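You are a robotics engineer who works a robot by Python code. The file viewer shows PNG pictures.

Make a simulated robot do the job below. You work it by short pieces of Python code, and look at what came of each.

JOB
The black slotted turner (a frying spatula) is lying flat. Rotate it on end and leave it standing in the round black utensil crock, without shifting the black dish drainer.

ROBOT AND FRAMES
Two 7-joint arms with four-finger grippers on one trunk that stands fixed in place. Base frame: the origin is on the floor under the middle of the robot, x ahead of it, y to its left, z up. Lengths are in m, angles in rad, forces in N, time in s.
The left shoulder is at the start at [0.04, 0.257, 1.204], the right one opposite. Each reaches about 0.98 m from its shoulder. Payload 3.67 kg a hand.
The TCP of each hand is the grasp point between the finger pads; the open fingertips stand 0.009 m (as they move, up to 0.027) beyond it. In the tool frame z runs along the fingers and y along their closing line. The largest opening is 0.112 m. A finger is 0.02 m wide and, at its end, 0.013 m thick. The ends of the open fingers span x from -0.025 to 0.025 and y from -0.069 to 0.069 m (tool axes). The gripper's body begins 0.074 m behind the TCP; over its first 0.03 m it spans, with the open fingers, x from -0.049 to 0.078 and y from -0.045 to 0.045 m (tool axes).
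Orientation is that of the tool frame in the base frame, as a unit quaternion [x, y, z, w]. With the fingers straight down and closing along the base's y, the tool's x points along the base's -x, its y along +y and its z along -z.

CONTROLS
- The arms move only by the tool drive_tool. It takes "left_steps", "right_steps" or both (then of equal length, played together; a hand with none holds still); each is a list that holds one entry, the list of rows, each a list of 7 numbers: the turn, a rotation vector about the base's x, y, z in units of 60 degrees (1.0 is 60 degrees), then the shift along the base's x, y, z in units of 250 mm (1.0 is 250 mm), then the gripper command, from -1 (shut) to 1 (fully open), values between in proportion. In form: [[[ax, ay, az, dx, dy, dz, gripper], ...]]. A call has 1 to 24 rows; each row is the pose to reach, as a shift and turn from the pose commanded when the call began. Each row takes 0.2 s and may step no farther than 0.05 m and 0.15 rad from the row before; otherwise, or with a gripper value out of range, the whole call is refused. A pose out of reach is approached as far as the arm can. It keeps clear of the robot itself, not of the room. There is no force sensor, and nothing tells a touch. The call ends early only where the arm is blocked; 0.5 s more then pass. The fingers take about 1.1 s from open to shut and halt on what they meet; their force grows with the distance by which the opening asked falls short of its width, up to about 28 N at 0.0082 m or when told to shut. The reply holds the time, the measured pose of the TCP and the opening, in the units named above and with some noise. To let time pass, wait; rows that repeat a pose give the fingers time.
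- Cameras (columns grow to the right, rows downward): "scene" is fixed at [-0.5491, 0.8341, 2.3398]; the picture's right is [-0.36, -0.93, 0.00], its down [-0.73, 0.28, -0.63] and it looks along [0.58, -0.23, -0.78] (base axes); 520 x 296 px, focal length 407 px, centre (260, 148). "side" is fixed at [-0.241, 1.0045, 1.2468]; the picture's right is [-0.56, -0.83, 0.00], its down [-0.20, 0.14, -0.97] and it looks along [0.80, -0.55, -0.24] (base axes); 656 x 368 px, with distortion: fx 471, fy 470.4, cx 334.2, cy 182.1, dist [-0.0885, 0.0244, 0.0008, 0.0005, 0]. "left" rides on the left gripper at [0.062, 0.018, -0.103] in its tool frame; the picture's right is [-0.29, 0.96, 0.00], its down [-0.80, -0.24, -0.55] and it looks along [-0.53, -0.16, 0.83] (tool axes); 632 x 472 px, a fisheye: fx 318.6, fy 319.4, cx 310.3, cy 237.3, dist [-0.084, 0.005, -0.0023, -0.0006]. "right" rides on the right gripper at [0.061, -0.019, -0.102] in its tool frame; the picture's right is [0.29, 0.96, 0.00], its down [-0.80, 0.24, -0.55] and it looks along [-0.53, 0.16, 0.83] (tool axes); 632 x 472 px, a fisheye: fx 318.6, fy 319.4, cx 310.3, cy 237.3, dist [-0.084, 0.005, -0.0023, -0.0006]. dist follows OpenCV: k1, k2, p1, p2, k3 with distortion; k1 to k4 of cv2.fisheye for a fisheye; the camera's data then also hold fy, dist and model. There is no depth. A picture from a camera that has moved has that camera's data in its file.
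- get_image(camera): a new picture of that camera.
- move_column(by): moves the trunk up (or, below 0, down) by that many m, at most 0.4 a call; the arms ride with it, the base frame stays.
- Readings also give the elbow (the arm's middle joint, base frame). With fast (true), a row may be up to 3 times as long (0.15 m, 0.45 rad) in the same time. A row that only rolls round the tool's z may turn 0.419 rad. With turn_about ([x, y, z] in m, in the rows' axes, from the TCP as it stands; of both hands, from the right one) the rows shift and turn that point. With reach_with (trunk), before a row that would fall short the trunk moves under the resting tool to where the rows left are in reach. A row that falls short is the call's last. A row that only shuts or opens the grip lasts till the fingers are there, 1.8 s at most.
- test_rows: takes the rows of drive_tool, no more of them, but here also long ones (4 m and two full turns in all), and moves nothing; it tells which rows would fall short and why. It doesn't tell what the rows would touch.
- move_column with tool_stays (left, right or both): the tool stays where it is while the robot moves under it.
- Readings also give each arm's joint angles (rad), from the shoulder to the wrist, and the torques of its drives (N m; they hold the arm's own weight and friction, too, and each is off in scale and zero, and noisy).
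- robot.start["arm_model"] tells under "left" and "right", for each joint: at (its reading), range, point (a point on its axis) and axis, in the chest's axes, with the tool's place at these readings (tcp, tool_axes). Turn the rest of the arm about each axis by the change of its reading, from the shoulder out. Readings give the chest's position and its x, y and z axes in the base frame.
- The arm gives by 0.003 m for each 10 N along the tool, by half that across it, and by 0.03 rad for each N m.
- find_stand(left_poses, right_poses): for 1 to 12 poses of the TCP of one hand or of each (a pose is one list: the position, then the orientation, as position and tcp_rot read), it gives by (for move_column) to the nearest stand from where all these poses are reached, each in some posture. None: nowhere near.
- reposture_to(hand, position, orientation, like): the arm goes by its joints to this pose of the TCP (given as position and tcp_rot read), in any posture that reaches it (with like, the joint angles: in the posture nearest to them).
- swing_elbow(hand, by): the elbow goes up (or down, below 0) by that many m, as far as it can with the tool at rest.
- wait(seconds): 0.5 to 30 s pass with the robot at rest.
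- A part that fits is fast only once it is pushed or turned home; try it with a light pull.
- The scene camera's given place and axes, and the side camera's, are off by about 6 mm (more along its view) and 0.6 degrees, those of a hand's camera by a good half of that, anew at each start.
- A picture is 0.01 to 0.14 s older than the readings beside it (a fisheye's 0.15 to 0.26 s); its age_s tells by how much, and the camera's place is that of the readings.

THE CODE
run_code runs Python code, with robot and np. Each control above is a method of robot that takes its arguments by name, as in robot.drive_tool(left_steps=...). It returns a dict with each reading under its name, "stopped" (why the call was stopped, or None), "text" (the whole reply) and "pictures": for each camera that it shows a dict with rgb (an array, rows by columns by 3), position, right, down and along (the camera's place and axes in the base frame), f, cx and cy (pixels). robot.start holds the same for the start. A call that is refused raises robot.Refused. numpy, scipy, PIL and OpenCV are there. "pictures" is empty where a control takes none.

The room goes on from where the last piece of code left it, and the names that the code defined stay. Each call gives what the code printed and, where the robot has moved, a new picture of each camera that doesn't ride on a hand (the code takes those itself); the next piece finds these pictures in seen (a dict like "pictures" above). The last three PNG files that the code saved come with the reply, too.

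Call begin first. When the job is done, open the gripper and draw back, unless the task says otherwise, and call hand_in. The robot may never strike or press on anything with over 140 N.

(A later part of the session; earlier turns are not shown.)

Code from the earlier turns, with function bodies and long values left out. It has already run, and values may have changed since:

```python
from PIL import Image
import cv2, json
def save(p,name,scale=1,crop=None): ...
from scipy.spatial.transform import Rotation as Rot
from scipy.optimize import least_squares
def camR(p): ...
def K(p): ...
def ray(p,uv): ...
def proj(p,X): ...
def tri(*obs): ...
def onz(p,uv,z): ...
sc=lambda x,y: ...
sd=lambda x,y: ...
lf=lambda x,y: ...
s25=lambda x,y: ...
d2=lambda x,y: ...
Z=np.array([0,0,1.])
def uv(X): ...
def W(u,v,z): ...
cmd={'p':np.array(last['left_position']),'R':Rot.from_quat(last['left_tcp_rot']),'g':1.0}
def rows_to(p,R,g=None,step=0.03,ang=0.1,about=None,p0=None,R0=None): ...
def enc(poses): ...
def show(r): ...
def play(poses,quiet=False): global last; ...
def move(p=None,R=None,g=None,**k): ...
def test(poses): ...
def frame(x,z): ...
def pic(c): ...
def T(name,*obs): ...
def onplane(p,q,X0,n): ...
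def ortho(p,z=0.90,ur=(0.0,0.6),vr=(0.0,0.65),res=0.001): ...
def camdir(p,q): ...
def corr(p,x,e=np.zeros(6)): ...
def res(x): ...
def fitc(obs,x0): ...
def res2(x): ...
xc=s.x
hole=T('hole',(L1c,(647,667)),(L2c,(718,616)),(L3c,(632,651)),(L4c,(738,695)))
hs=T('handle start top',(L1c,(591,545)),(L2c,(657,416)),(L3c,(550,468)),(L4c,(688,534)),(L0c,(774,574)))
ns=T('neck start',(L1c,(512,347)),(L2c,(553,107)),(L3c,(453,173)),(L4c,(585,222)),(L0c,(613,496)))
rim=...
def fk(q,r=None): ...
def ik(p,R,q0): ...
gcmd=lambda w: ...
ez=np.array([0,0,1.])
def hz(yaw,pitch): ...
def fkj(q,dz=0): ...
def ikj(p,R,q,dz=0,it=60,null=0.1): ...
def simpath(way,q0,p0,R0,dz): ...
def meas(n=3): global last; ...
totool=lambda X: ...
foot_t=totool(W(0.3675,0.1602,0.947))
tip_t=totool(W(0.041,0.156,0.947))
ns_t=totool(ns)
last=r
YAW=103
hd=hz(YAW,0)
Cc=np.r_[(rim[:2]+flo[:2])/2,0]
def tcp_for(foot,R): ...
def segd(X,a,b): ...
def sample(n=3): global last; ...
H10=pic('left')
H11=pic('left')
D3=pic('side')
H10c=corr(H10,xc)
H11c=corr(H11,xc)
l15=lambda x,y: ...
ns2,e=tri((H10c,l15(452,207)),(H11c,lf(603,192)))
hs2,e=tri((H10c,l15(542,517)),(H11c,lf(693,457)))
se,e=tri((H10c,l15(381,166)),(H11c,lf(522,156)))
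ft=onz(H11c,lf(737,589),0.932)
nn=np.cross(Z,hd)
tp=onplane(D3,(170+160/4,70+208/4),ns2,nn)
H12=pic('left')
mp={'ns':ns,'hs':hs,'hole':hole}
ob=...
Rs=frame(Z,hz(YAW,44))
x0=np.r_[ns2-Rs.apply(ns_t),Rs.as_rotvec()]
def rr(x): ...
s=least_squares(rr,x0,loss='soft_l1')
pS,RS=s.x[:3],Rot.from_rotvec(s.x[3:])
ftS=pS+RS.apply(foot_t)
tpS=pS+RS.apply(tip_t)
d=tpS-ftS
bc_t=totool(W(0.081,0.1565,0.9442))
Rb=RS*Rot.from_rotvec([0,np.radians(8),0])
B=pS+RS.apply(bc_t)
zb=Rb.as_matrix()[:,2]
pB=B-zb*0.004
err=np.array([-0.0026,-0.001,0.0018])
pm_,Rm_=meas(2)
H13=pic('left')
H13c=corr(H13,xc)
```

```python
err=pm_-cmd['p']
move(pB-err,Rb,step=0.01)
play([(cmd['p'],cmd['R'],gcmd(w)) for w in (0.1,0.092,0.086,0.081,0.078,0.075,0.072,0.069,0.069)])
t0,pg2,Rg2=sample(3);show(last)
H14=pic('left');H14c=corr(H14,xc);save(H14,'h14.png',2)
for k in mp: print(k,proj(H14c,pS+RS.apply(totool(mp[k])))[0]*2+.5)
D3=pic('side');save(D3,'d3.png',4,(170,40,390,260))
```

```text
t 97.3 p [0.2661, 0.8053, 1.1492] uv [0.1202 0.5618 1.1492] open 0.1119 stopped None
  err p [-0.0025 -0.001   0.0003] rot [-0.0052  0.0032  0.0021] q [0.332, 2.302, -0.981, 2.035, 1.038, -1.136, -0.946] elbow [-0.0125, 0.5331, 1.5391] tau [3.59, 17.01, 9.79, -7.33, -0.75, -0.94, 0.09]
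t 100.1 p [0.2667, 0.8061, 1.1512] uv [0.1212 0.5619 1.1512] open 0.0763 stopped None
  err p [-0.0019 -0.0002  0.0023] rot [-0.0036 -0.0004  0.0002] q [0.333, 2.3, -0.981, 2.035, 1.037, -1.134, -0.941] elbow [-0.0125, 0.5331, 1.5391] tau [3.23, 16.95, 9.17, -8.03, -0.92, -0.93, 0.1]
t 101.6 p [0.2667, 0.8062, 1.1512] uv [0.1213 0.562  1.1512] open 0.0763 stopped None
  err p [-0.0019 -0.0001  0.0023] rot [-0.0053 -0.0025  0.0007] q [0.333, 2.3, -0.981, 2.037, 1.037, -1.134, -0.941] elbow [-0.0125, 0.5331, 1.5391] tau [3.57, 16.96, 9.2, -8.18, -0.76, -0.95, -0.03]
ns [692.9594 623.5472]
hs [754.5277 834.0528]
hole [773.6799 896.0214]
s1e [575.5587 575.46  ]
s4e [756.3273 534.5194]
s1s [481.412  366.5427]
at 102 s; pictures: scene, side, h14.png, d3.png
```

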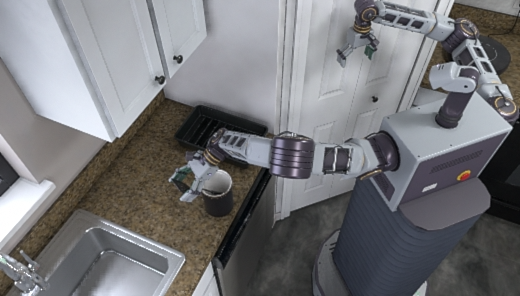

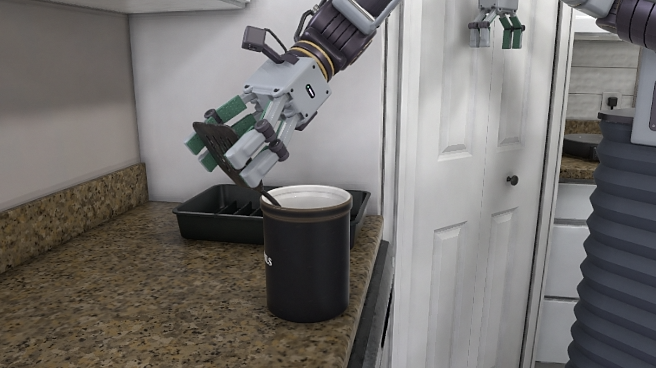

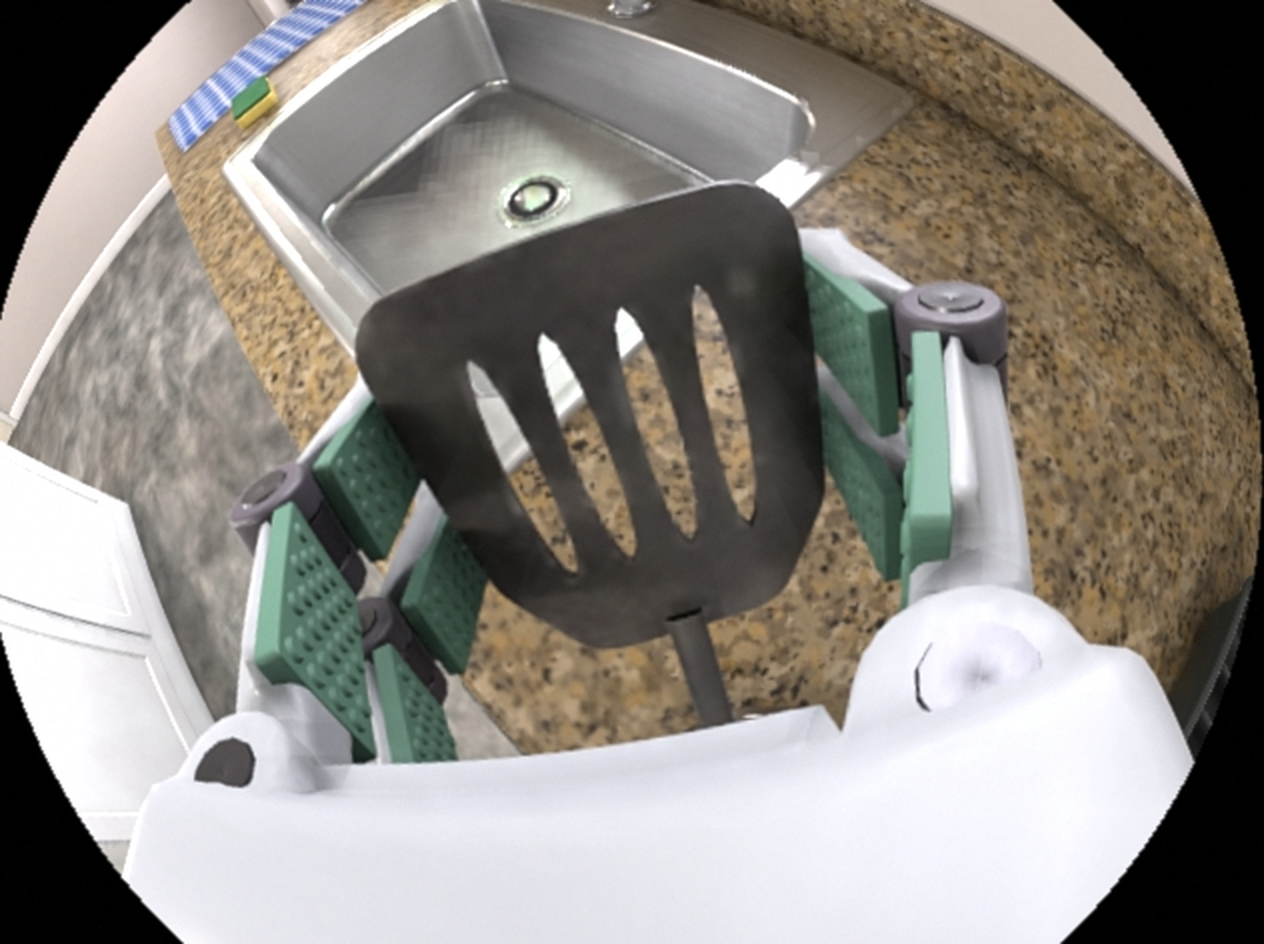

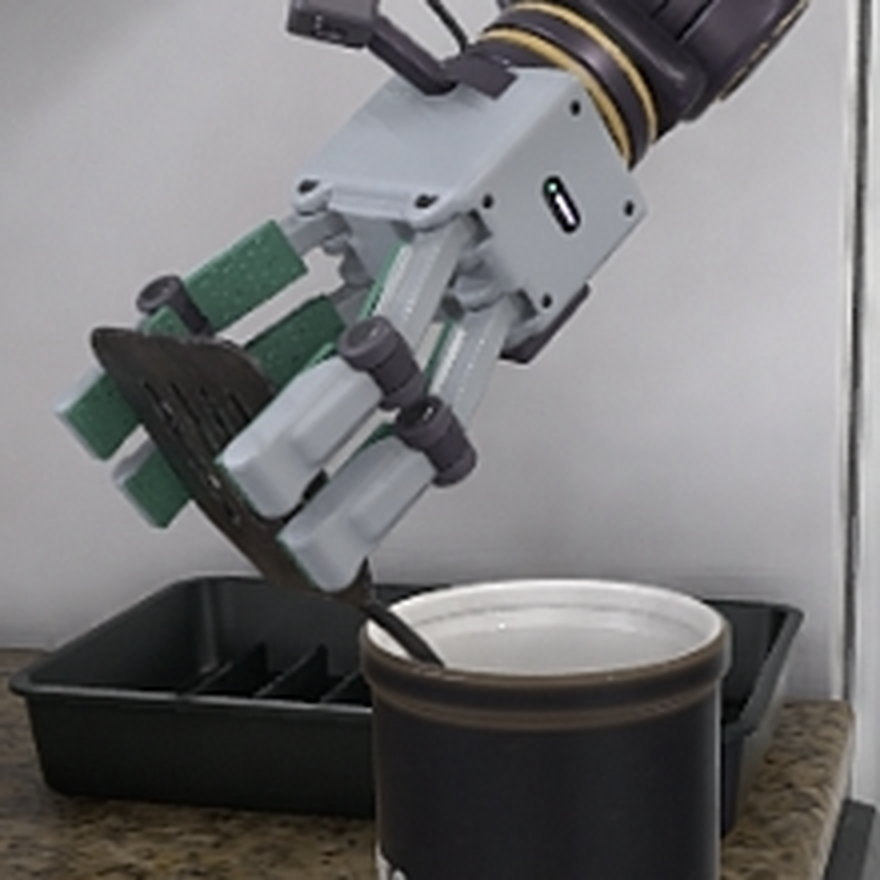

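```python
foot2=Rg2.inv().apply(ftS-pg2);tip2=Rg2.inv().apply(tpS-pg2);ax2=(tip2-foot2)/np.linalg.norm(tip2-foot2);print(foot2,ax2)
Ralign=frame(ax2,ez).inv()  # tool attitude offset so that frame x = turner axis
Ralign=Rot.from_matrix(np.array([ax2,np.cross(ez-ax2*ax2[2],ax2)/np.linalg.norm(ez-ax2*ax2[2]),(ez-ax2*ax2[2])/np.linalg.norm(ez-ax2*ax2[2])]).T).inv()
err=pg2-cmd['p'];errR=Rg2*cmd['R'].inv()
def pose2(e,z,th,lat=0):
    R=frame(Z,hz(YAW,th))*Ralign;p=Cc+hd*e+nn*lat+Z*z-R.apply(foot2);return p-err,errR.inv()*R
def state():
    t,p,R=sample(3);f=p+R.apply(foot2);a=R.apply(ax2)
    print('e %.4f lat %.4f z %.4f lean %.1f side %.1f'%((f-Cc)@hd,(f-Cc)@nn,f[2],np.degrees(np.arctan2(a@hd,a[2])),np.degrees(np.arctan2(a@nn,a[2]))),t.round(2),last['left_opening'])
    return t,p,R
state()
path=[];p0,R0=cmd['p'],cmd['R']
for w,st,an in [(pose2(-0.045,0.927,33,-0.003),0.005,0.015),(pose2(-0.015,0.929,20),0.012,0.04),(pose2(0.015,0.929,6),0.012,0.04),(pose2(0.022,0.928,6),0.003,0.04)]:
    path+=rows_to(*w,step=st,ang=an,p0=p0,R0=R0);p0,R0=w
play(path)
t0,p,R=state()
H15=pic('left');save(H15,'h15.png',1.5)
D3=pic('side');save(D3,'d3.png',4,(200,20,420,240))
```

```text
[-0.2873 -0.0021  0.0062] [ 0.9997  0.0083 -0.0211]
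e -0.0506 lat -0.0034 z 0.9212 lean 36.8 side 1.1 [ 3.28 17.02  9.36 -8.21 -0.8  -0.97  0.04] 0.0763
t 108.1 p [0.2827, 0.7376, 1.2132] uv [0.085  0.5016 1.2132] open 0.0689 stopped None
  err p [-0.0026 -0.0012  0.0017] rot [-0.0037  0.002  -0.0021] q [0.033, 2.288, -0.705, 2.208, 0.778, -1.723, -0.642] elbow [0.0582, 0.5343, 1.5404] tau [6.22, 15.51, 7.75, -5.64, -0.87, -1.55, 0.1]
e 0.0221 lat 0.0019 z 0.9272 lean 5.8 side -0.2 [ 5.81 15.21  7.54 -6.   -0.79 -1.62  0.09] 0.0689
at 110 s; pictures: scene, side, h15.png, d3.png
```

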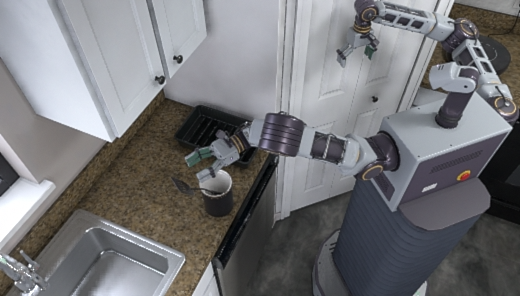

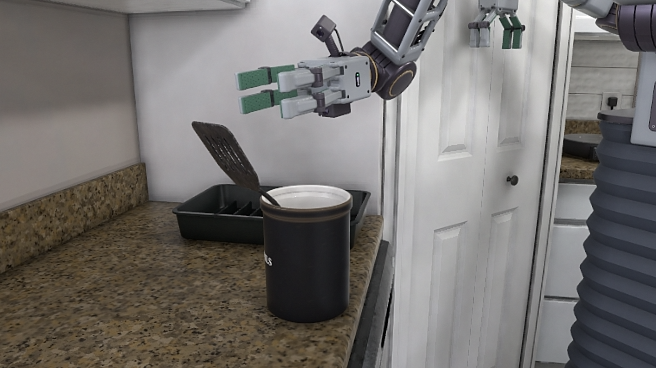

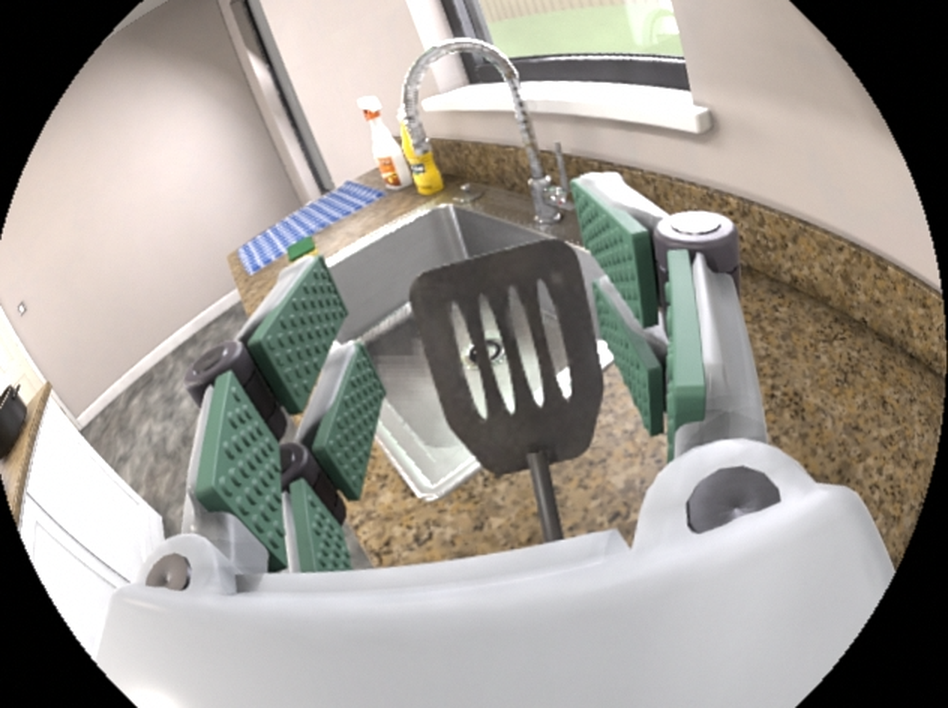

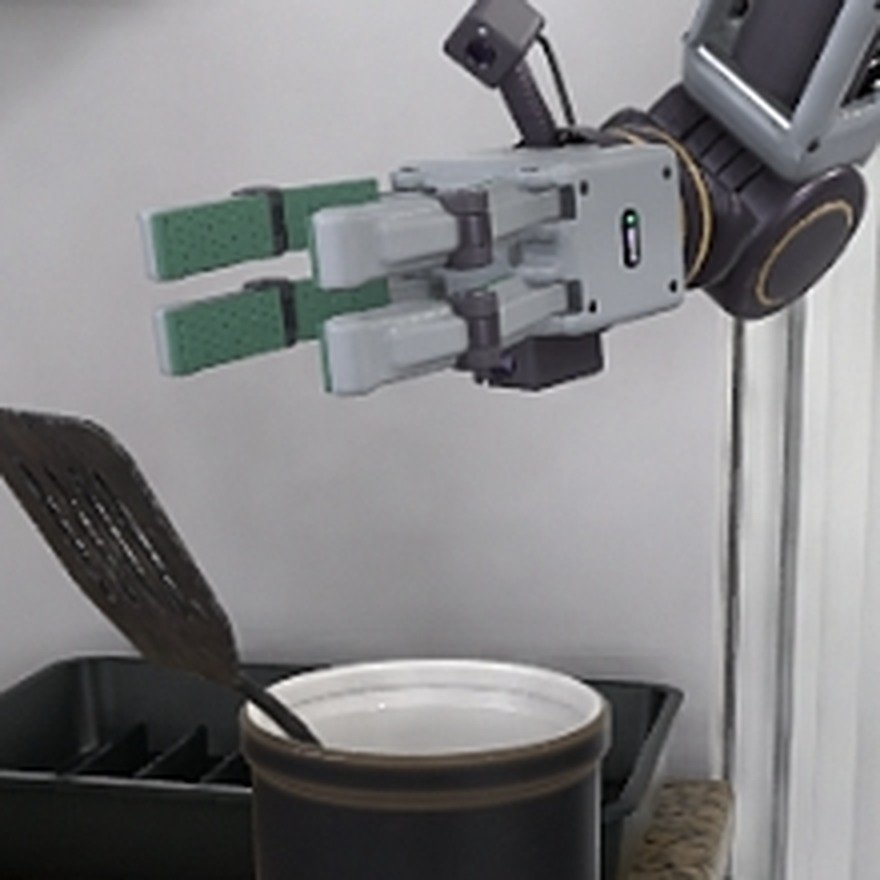

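```python
err=np.array([-0.0026,-0.001,0.0018])
R7=frame(Z,hz(YAW,45))
move(Cc+hd*0.03+Z*1.19-err,R7,step=0.02,ang=0.08)
robot.wait(seconds=0.5)
H16=pic('left');H16c=corr(H16,xc);save(H16,'h16.png',2)
R8=frame(Z,hz(YAW,68))
test(rows_to(Cc+hd*0.05+Z*1.14-err,R8))
move(Cc+hd*0.045+Z*1.145-err,R8,step=0.015,ang=0.08)
robot.wait(seconds=0.5)
H17=pic('left');H17c=corr(H17,xc);save(H17,'h17.png',2)
for c in (H16c,H17c): print({k:(proj(c,pS+RS.apply(totool(mp[k])))[0]*2+.5).round().tolist() for k in mp})
```

```text
t 111.8 p [0.2898, 0.7182, 1.1894] uv [0.0766 0.4827 1.1894] open 0.0689 stopped None
  err p [-0.0013 -0.0002  0.0012] rot [-0.0054  0.0008 -0.0007] q [0.422, 2.33, -0.806, 2.154, 1.286, -1.333, -1.047] elbow [-0.0302, 0.526, 1.5378] tau [3.07, 14.28, 10.79, -7.17, -0.72, -0.9, 0.11]
every row is in reach
t 113.8 p [0.2841, 0.7333, 1.1453] uv [0.0831 0.4975 1.1453] open 0.0689 stopped None
  err p [-0.0037  0.0003  0.0021] rot [-0.0061  0.0011  0.0016] q [0.585, 2.265, -0.972, 1.97, 1.62, -1.185, -1.386] elbow [-0.0591, 0.5438, 1.5047] tau [2.61, 15.2, 11.63, -6.89, -0.45, -0.23, 0.01]
{'ns': [634.0, 323.0], 'hs': [712.0, 567.0], 'hole': [747.0, 680.0], 's1e': [551.0, 284.0], 's4e': [669.0, 250.0], 's1s': [493.0, 141.0]}
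{'ns': [593.0, 225.0], 'hs': [687.0, 465.0], 'hole': [720.0, 548.0], 's1e': [474.0, 187.0], 's4e': [645.0, 135.0], 's1s': [368.0, 16.0]}
at 114 s; pictures: scene, side, h16.png, h17.png
```

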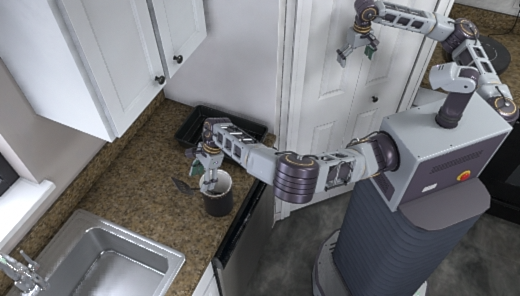

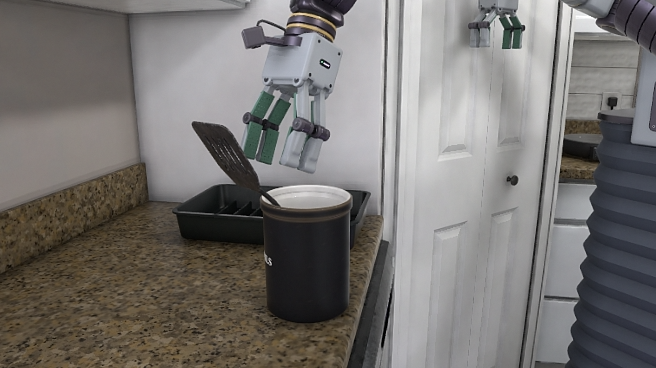

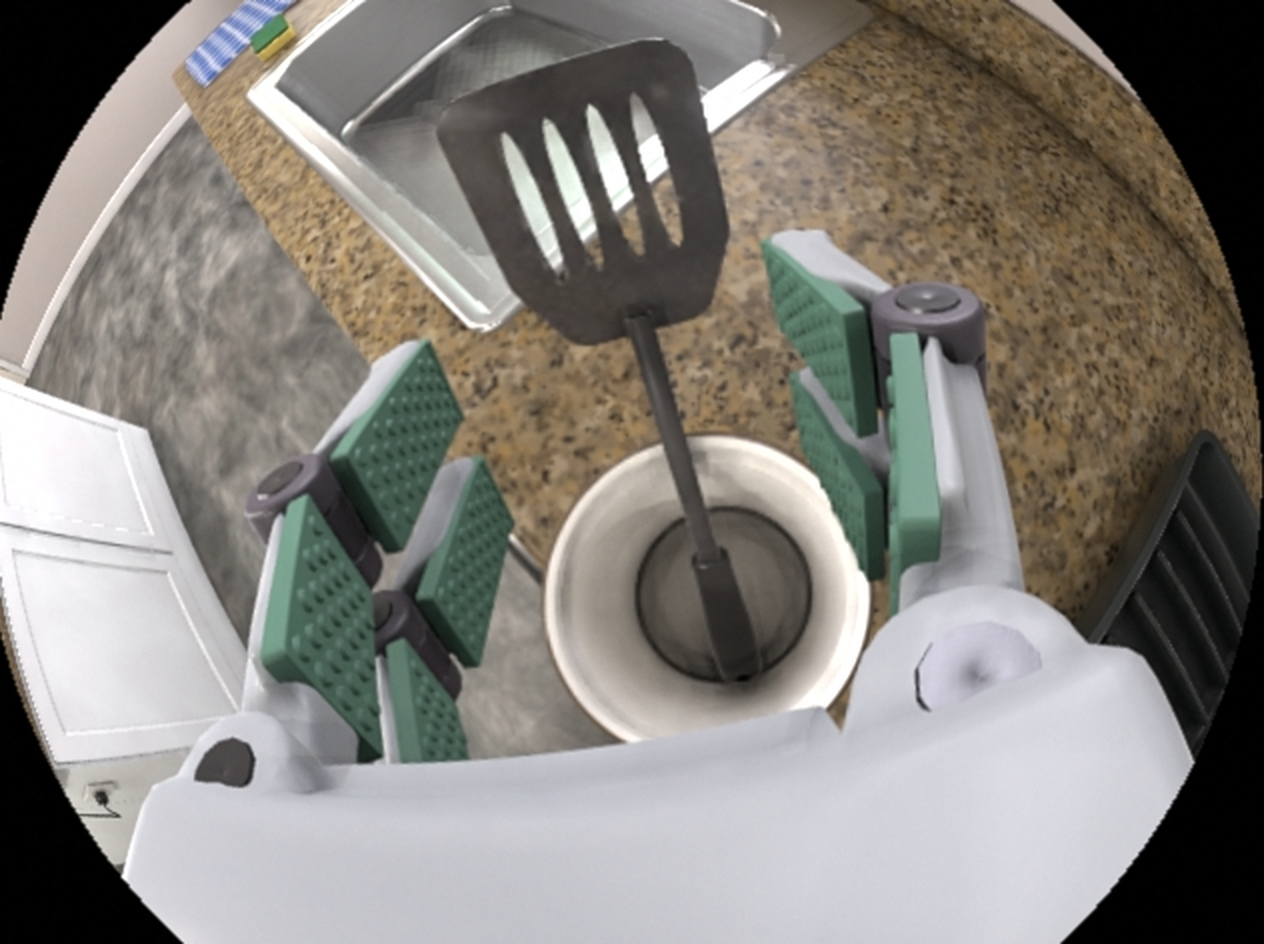

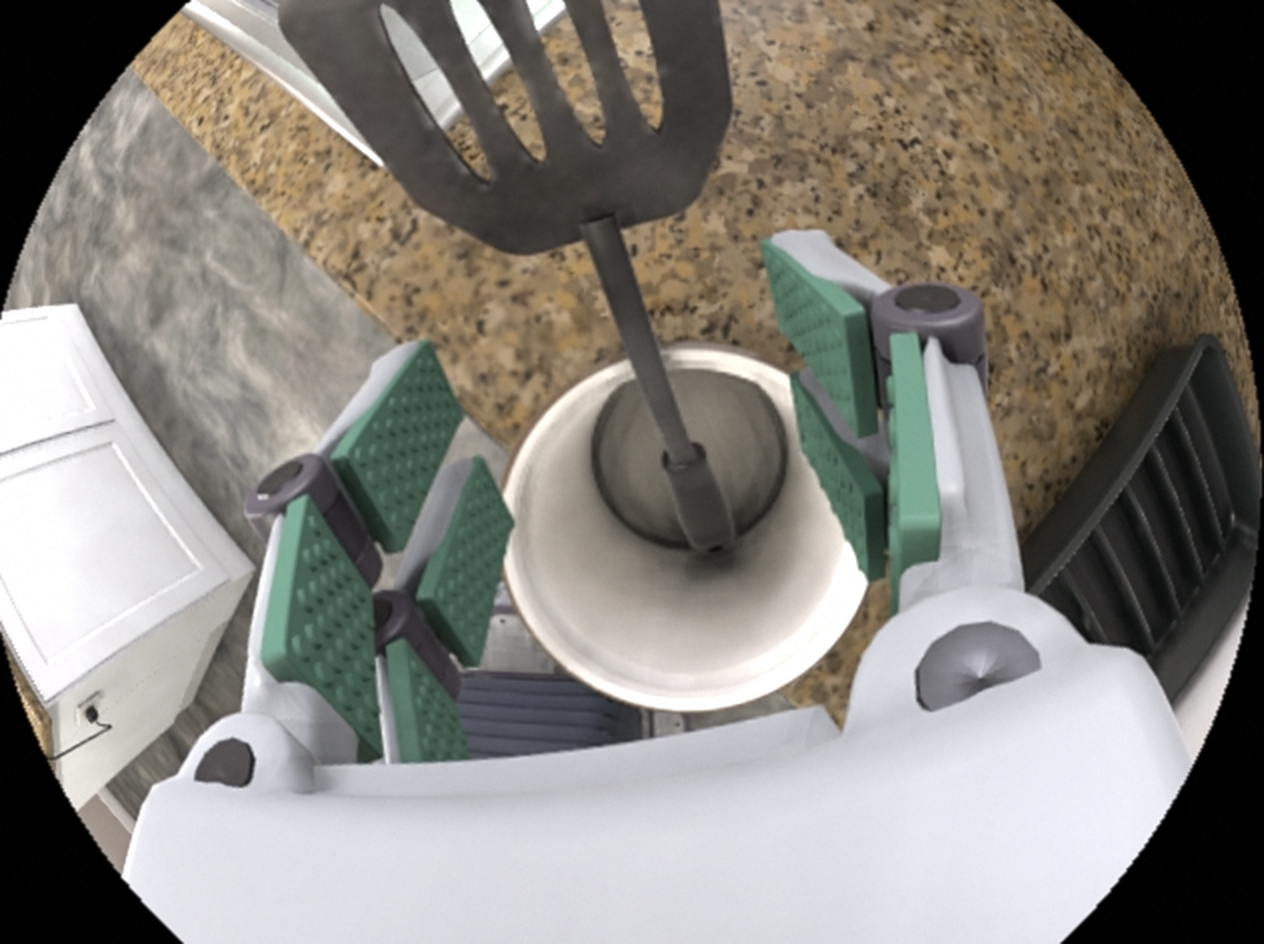

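```python
ob=[(H16c,'ns',lf(636,319)),(H16c,'hs',lf(709,567)),(H16c,'s1e',lf(562,282)),(H16c,'s4e',lf(677,247)),(H16c,'s1s',lf(503,133)),(H16c,'hole',lf(742,678)),
    (H17c,'ns',lf(598,222)),(H17c,'hs',lf(685,467)),(H17c,'s1e',lf(488,182)),(H17c,'s4e',lf(656,132)),(H17c,'s1s',lf(381,5)),(H17c,'hole',lf(714,547))]
s=least_squares(rr,np.r_[pS,RS.as_rotvec()],loss='soft_l1');print(s.fun.round(1))
pS,RS=s.x[:3],Rot.from_rotvec(s.x[3:])
ftS=pS+RS.apply(foot_t);tpS=pS+RS.apply(tip_t);d=tpS-ftS
print('foot',(ftS-Cc)@hd,(ftS-Cc)@nn,ftS[2],'lean',np.degrees(np.arccos(d[2]/np.linalg.norm(d))),'yaw',np.degrees(np.arctan2(d[1],d[0])),'y',RS.as_matrix()[:,1])
rim2=fitc([(H16c,[(545,605),(706,434),(590,478),(790,456),(600,722),(868,610)]),(H17c,[(695,342),(560,398),(530,630),(690,711),(820,657),(770,358)])],rim)
neckL=[(0.1385,0.1575,0.9433),(0.1525,0.1577,0.9485),(0.1685,0.1579,0.9523),(0.1872,0.1582,0.954),(0.2082,0.1585,0.9547),(0.2288,0.1588,0.9539),(0.243,0.159,0.953)]
cur=lambda X:pS+RS.apply(totool(X))
hz2=lambda X:np.array([(X-Cc)@hd,X[2]])
NK=np.array([cur(W(*x)) for x in neckL]);print([(hz2(x).round(4).tolist(),round((x-Cc)@nn,4)) for x in NK])
BL=np.array([cur(W(*x)) for x in [(0.140,0.157,0.940),(0.111,0.156,0.9417),(0.041,0.156,0.948)]]);print([hz2(x) for x in BL])
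def section(pitch,corner,name):
    im=np.full((800,900,3),255,np.uint8);f=lambda q:(int((q[0]+0.0)*6000),int((1.17-q[1])*6000))
    cv2.polylines(im,[np.array([f(hz2(x)) for x in NK])],False,(60,60,60),36)
    cv2.polylines(im,[np.array([f(hz2(x)) for x in BL])],False,(0,0,200),15)
    cv2.rectangle(im,f((0.056,1.069)),f((0.061,1.03)),(150,80,0),-1);cv2.line(im,f((0,1.069)),f((0.061,1.069)),(150,80,0),1)
    a=np.radians(pitch);zt=np.array([np.cos(a),-np.sin(a)]);xt=np.array([np.sin(a),np.cos(a)])
    tcp=np.array(corner)-0.026*zt-0.025*xt
    for x0,x1 in[(0.005,0.025),(-0.025,-0.005)]:
        cv2.polylines(im,[np.array([f(tcp+x*xt+z*zt) for x,z in[(x0,-.05),(x0,.026),(x1,.026),(x1,-.05)]])],True,(0,160,0),2)
    Image.fromarray(im).save(name);return tcp
print(section(66,(0.088,1.0875),'sec.png'))
```

```text
[ 1.4  0.5  0.4 -0.6 -2.8 -1.2 -0.2  0.4 -0.4  0.5 -0.6  0.8  1.1  0.1
  0.2 -1.3 -3.2  0.1  0.1 -0.   0.5 -0.1  0.   0.3]
foot -0.049480640016686867 5.901062480894408e-05 0.9213551533740899 lean 36.410523497552816 yaw 102.25558919487241 y [0.9803 0.1964 0.0202]
[0.2947 0.6901 1.0759 0.0586] [0.0606 0.4592 1.0759] 0.0010612407407096097
[([0.0894, 1.1035], np.float64(-0.0021)), ([0.0769, 1.0953], np.float64(-0.0018)), ([0.0644, 1.0847], np.float64(-0.0016)), ([0.0519, 1.0706], np.float64(-0.0014)), ([0.0389, 1.0541], np.float64(-0.0013)), ([0.0273, 1.0371], np.float64(-0.0012)), ([0.0196, 1.0251], np.float64(-0.0011))]
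[array([0.0912, 1.1003]), array([0.1071, 1.1247]), array([0.1435, 1.1847])]
[0.0546 1.1011]
at 114 s; pictures: sec.png
```

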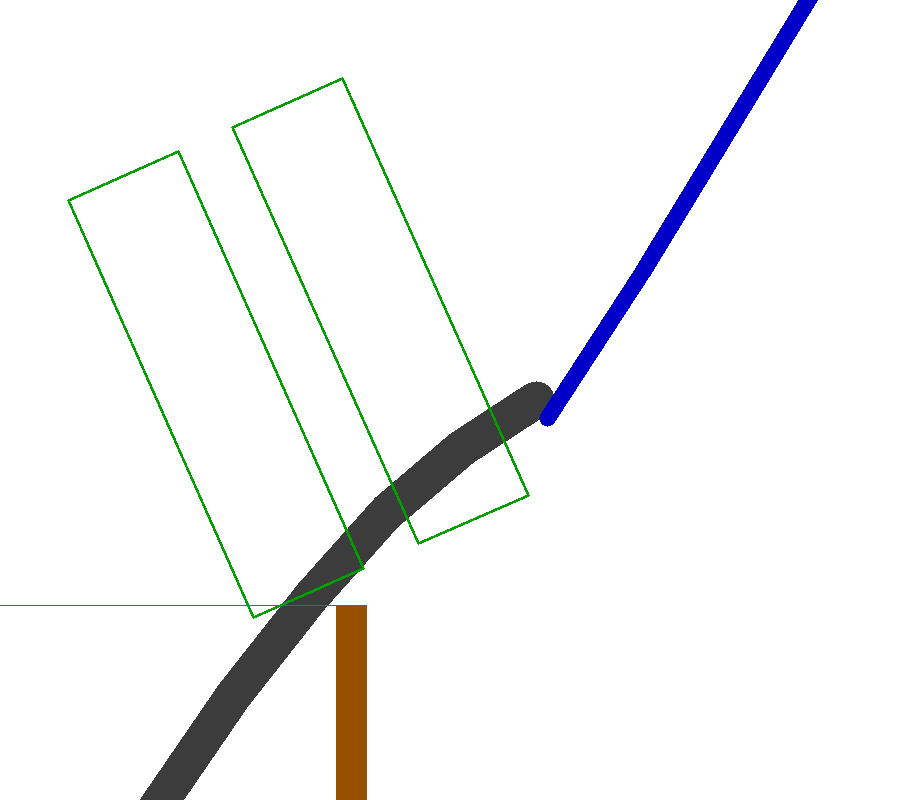

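```python
rim3=fitc([(H16c,[(545,605),(706,434),(590,478),(790,456),(600,722),(868,610)]),(H17c,[(695,342),(560,398),(530,630),(690,711),(820,657),(770,358)]),(H11c,[(515,490),(690,311),(866,490),(695,666)]),(C1c,[(594,230),(770,42),(790,417),(968,205),(650,365),(640,100),(900,92)]),(C2c,[(463,262),(665,68),(870,268),(668,461),(520,122),(815,132),(520,400),(812,405)])],rim)
q2=section(70,(0.089,1.088),'sec.png');print(q2)
R9=frame(Z,hz(YAW+0.5,70));z9=R9.as_matrix()[:,2]
p9=Cc+hd*q2[0]+Z*q2[1]+nn*(-0.0017)
move(p9-z9*0.02-err,R9,g=gcmd(0.024),step=0.008)
t0,p,R=sample(3);err=p-cmd['p'];print(err,t0)
H18=pic('left');H18c=corr(H18,xc);save(H18,'h18.png',2)
print({k:(proj(H18c,cur(mp[k]))[0]*2+.5).round().tolist() for k in mp})
print('neck in tool',[R.inv().apply(x-p).round(4).tolist() for x in NK[:4]])
```

```text
[0.2951 0.6882 1.0695 0.0606] [0.0596 0.4575 1.0695] 0.002636336826133276
[0.0566 1.1039]
t 115.3 p [0.286, 0.7368, 1.1231] uv [0.0869 0.4987 1.1231] open 0.0236 stopped None
  err p [-0.0024 -0.0013  0.0022] rot [-0.0027  0.0009  0.0021] q [0.581, 2.227, -1.011, 1.939, 1.623, -1.154, -1.391] elbow [-0.0507, 0.5552, 1.4976] tau [2.19, 15.46, 11.81, -6.7, -0.44, -0.12, 0.11]
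[-0.0025 -0.0013  0.0025] [ 2.47   15.4233 11.93   -6.6    -0.36   -0.2267  0.0467]
{'ns': [580.0, 223.0], 'hs': [679.0, 483.0], 'hole': [709.0, 559.0], 's1e': [436.0, 178.0], 's4e': [648.0, 115.0], 's1s': [304.0, -27.0]}
neck in tool [[0.0308, 0.0008, 0.0323], [0.0163, 0.0004, 0.0357], [0.0008, 0.0, 0.0415], [-0.0157, -0.0003, 0.0504]]
at 117 s; pictures: scene, side, sec.png, h18.png
```

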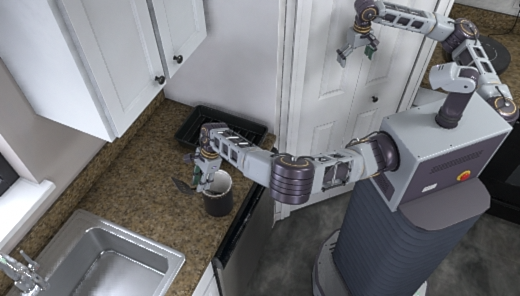

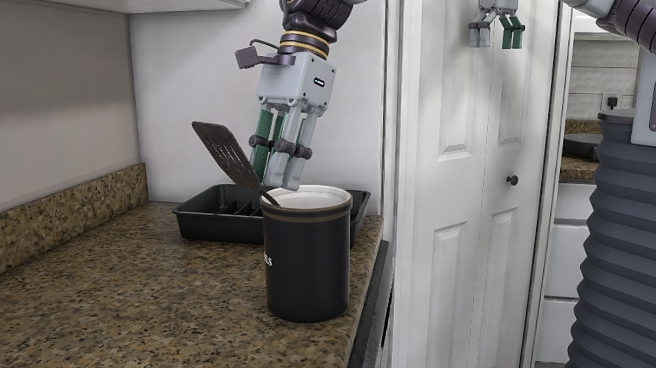

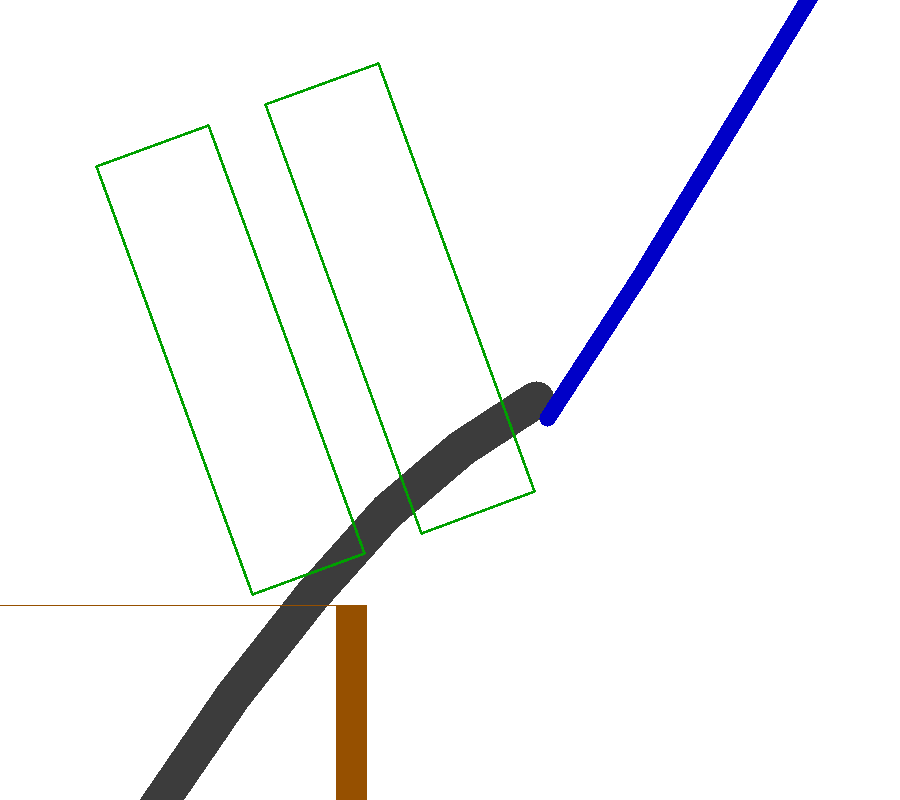

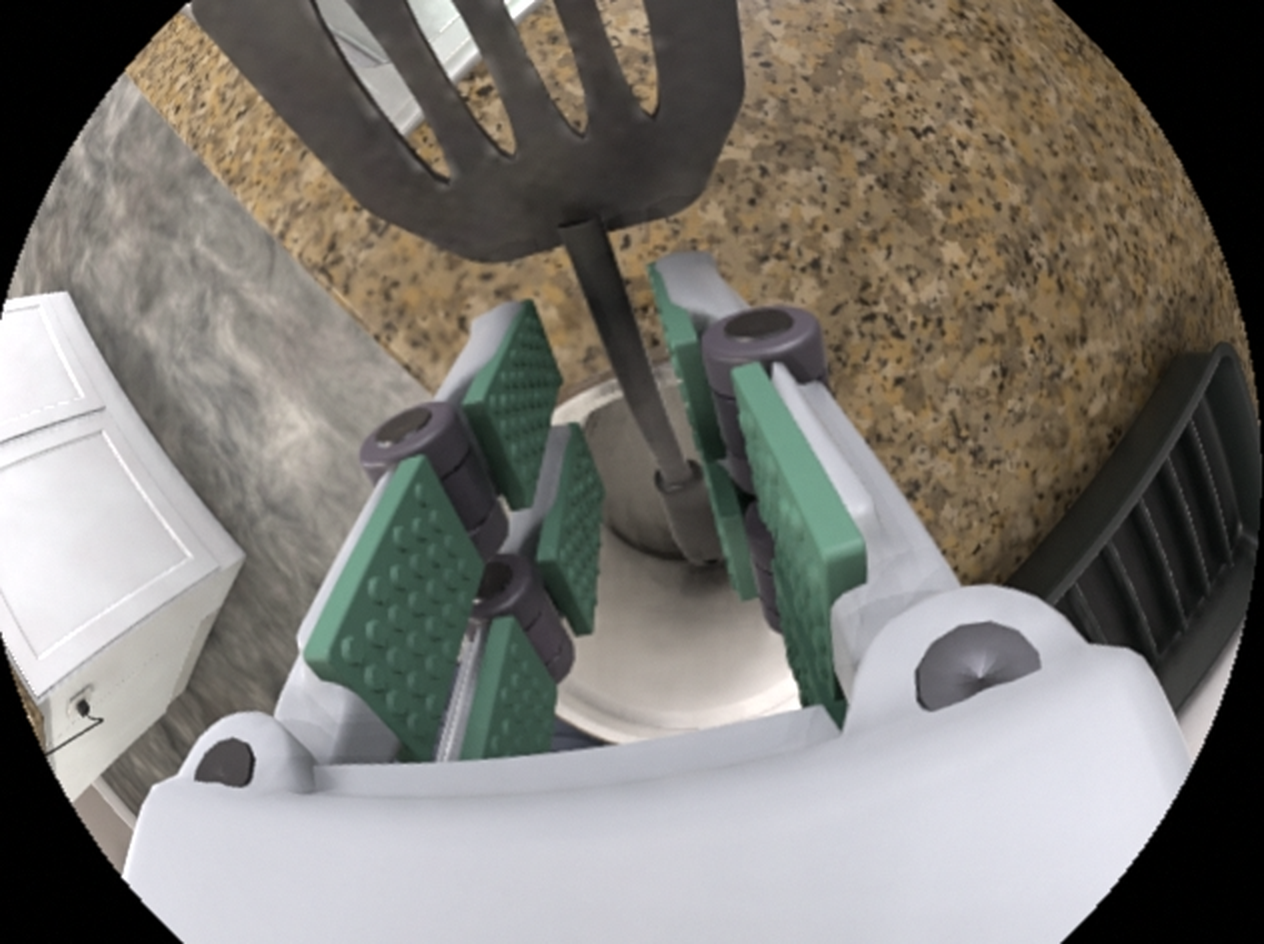

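```python
okk=True
for dd in (0.012,0.006,0.003,0.0,-0.001):
    play(rows_to(p9-z9*dd-err,R9,step=0.004),quiet=True)
    t,p,R=sample(2);print(dd,(t-t0).round(2),(p-cmd['p']-err).round(4))
    if np.linalg.norm((t-t0)[4:6])>0.3 or abs(t[3]-t0[3])>1.5: okk=False;print('touch?');break
H19=pic('left');save(H19,'h19.png',1.5)
if okk:
    play([(cmd['p'],cmd['R'],gcmd(w)) for w in (0.018,0.014,0.011,0.008,0.004,0.0,0.0)])
    t1,pg3,Rg3=sample(3);print((t1-t0).round(2),last['left_opening'])
    H20=pic('left');save(H20,'h20.png',1.5)
D3=pic('side');save(D3,'d3.png',5,(190,90,370,240))
```

```text
0.012 [-0.09  0.07  0.    0.06  0.    0.02 -0.02] [-0.0008 -0.0003 -0.0009]
0.006 [ 0.18 -0.13 -0.16  0.09 -0.01  0.03 -0.03] [-0.0008  0.0001 -0.0005]
0.003 [ 0.07  0.14 -0.04  0.14 -0.02  0.01 -0.02] [ 0.0001 -0.0014  0.0002]
0.0 [ 0.18  0.48 -0.22  0.14 -0.01  0.   -0.02] [ 0.0003  0.0006 -0.001 ]
-0.001 [ 0.11  0.61  0.21  0.25 -0.03 -0.04  0.  ] [ 0.0013  0.0003 -0.0007]
t 131.8 p [0.2852, 0.7446, 1.1025] uv [0.0917 0.5049 1.1025] open 0.0093 stopped None
  err p [-0.0015 -0.0007  0.002 ] rot [-0.0003  0.004   0.0026] q [0.567, 2.203, -1.04, 1.922, 1.595, -1.117, -1.382] elbow [-0.0447, 0.5554, 1.4894] tau [2.55, 15.56, 12.26, -6.22, -0.31, -0.11, 0.11]
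[ 0.04 -0.09 -0.13  0.3   0.02  0.13  0.08] 0.0093
at 133 s; pictures: scene, side, h19.png, h20.png, d3.png
```

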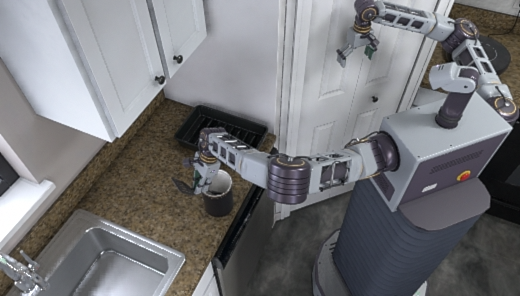

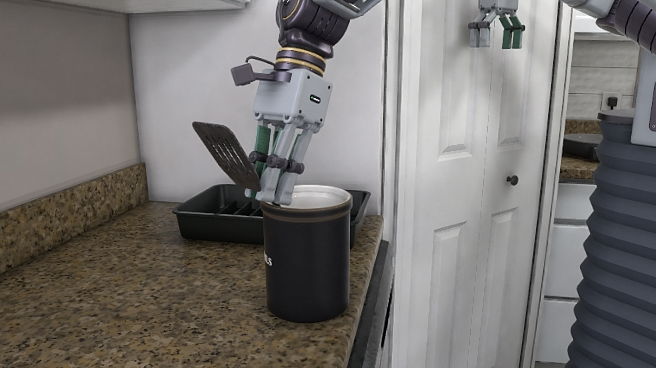

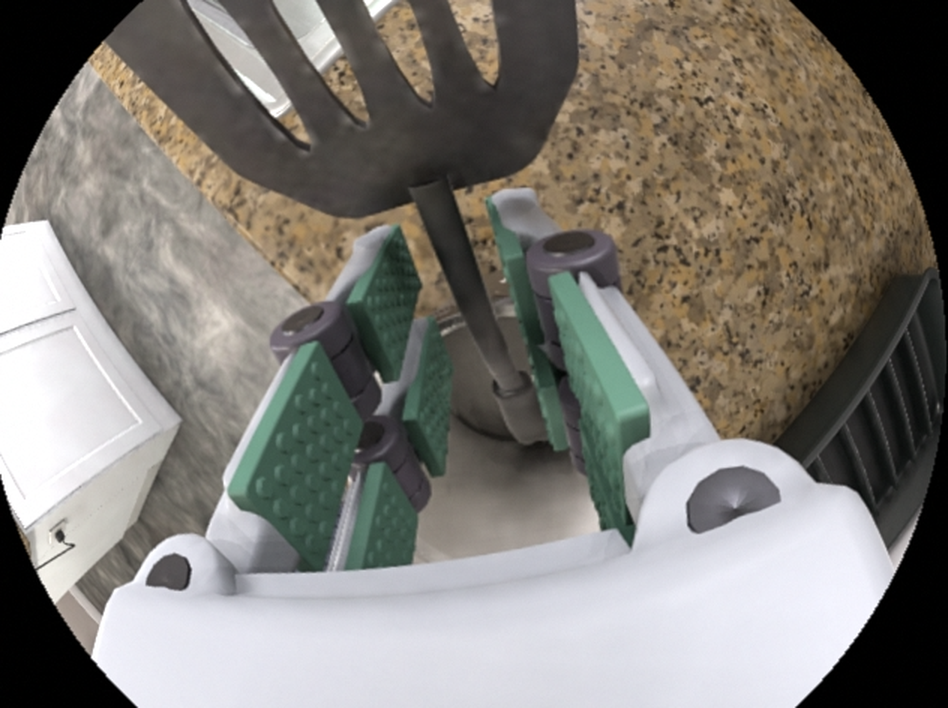

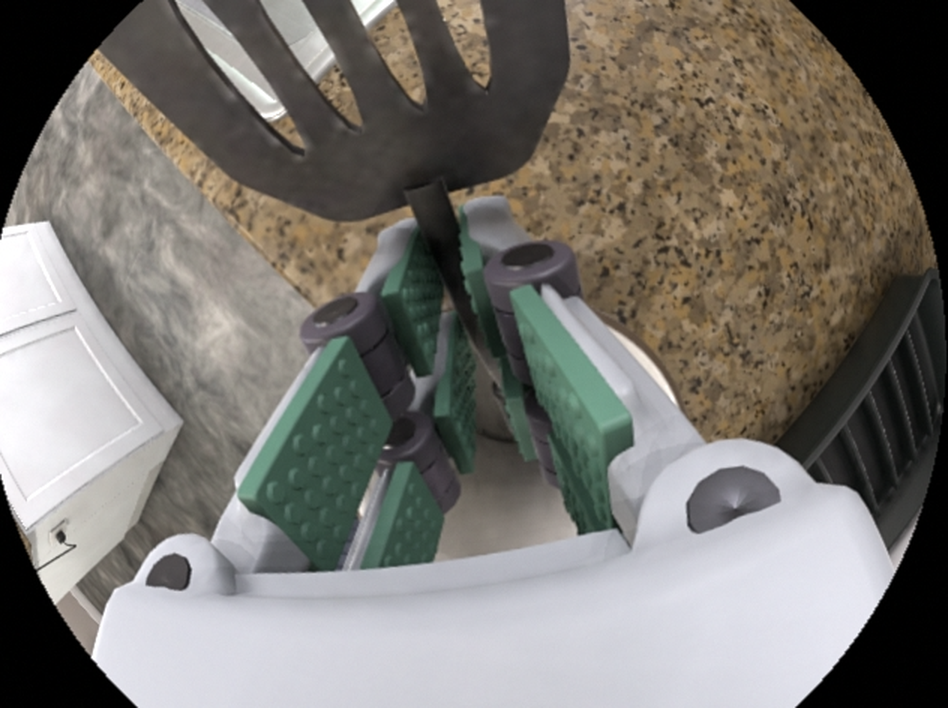

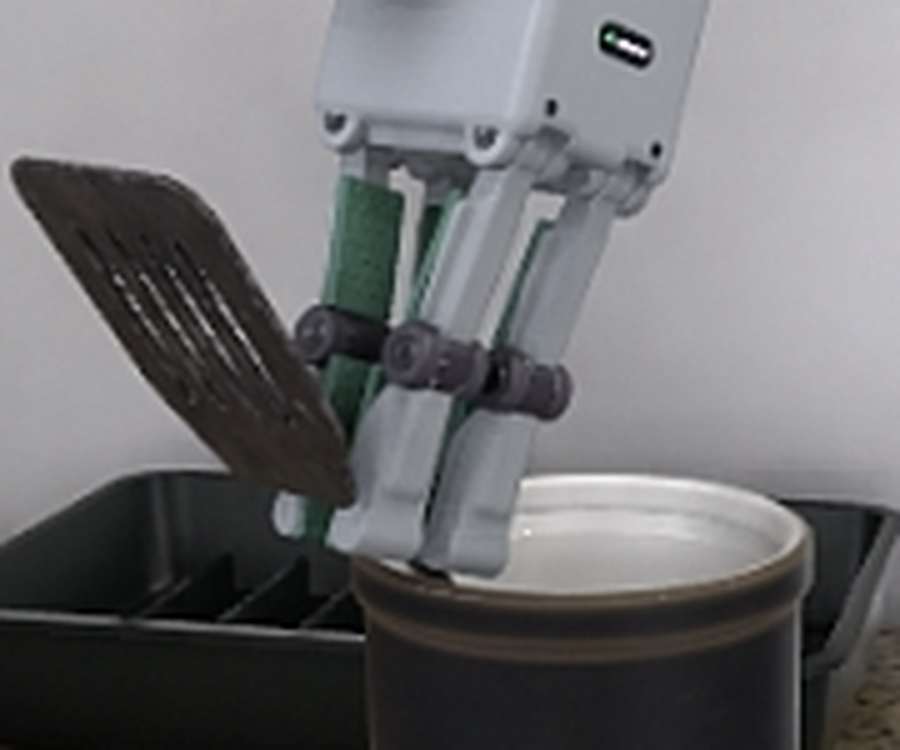

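```python
foot2=Rg3.inv().apply(ftS-pg3);tip2=Rg3.inv().apply(tpS-pg3);ax2=(tip2-foot2)/np.linalg.norm(tip2-foot2);print(foot2,ax2)
zz=ez-ax2*ax2[2];zz/=np.linalg.norm(zz)
Ralign=Rot.from_matrix(np.array([ax2,np.cross(zz,ax2),zz]).T).inv()
err=pg3-cmd['p'];errR=Rg3*cmd['R'].inv()
state()
play(rows_to(*pose2(-0.045,0.927,32.5),step=0.004,ang=0.012))
state();Ha=pic('left')
dif=lambda A,B:np.hstack([A['rgb'][:300,60:420],B['rgb'][:300,60:420]])
save(dif(H20,Ha),'cmp.png',2)
D3=pic('side');save(D3,'d3.png',5,(190,90,370,240))
```

```text
[-0.1623 -0.0034  0.1336] [ 0.8332  0.0112 -0.5528]
e -0.0495 lat 0.0001 z 0.9214 lean 36.4 side -0.5 [ 2.51 15.55 11.96 -6.24 -0.35 -0.09  0.13] 0.0093
t 136.5 p [0.2849, 0.7358, 1.1161] uv [0.0854 0.4988 1.1161] open 0.0093 stopped None
  err p [-0.002  -0.0012  0.0031] rot [-0.0038  0.001  -0.0006] q [0.553, 2.234, -1.011, 1.983, 1.534, -1.131, -1.307] elbow [-0.0465, 0.5504, 1.5012] tau [2.76, 15.46, 11.78, -6.39, -0.4, -0.35, 0.02]
e -0.0463 lat 0.0006 z 0.9282 lean 32.7 side 0.0 [ 2.69 15.18 11.98 -6.9  -0.48 -0.29  0.05] 0.0093
at 138 s; pictures: scene, side, cmp.png, d3.png
```

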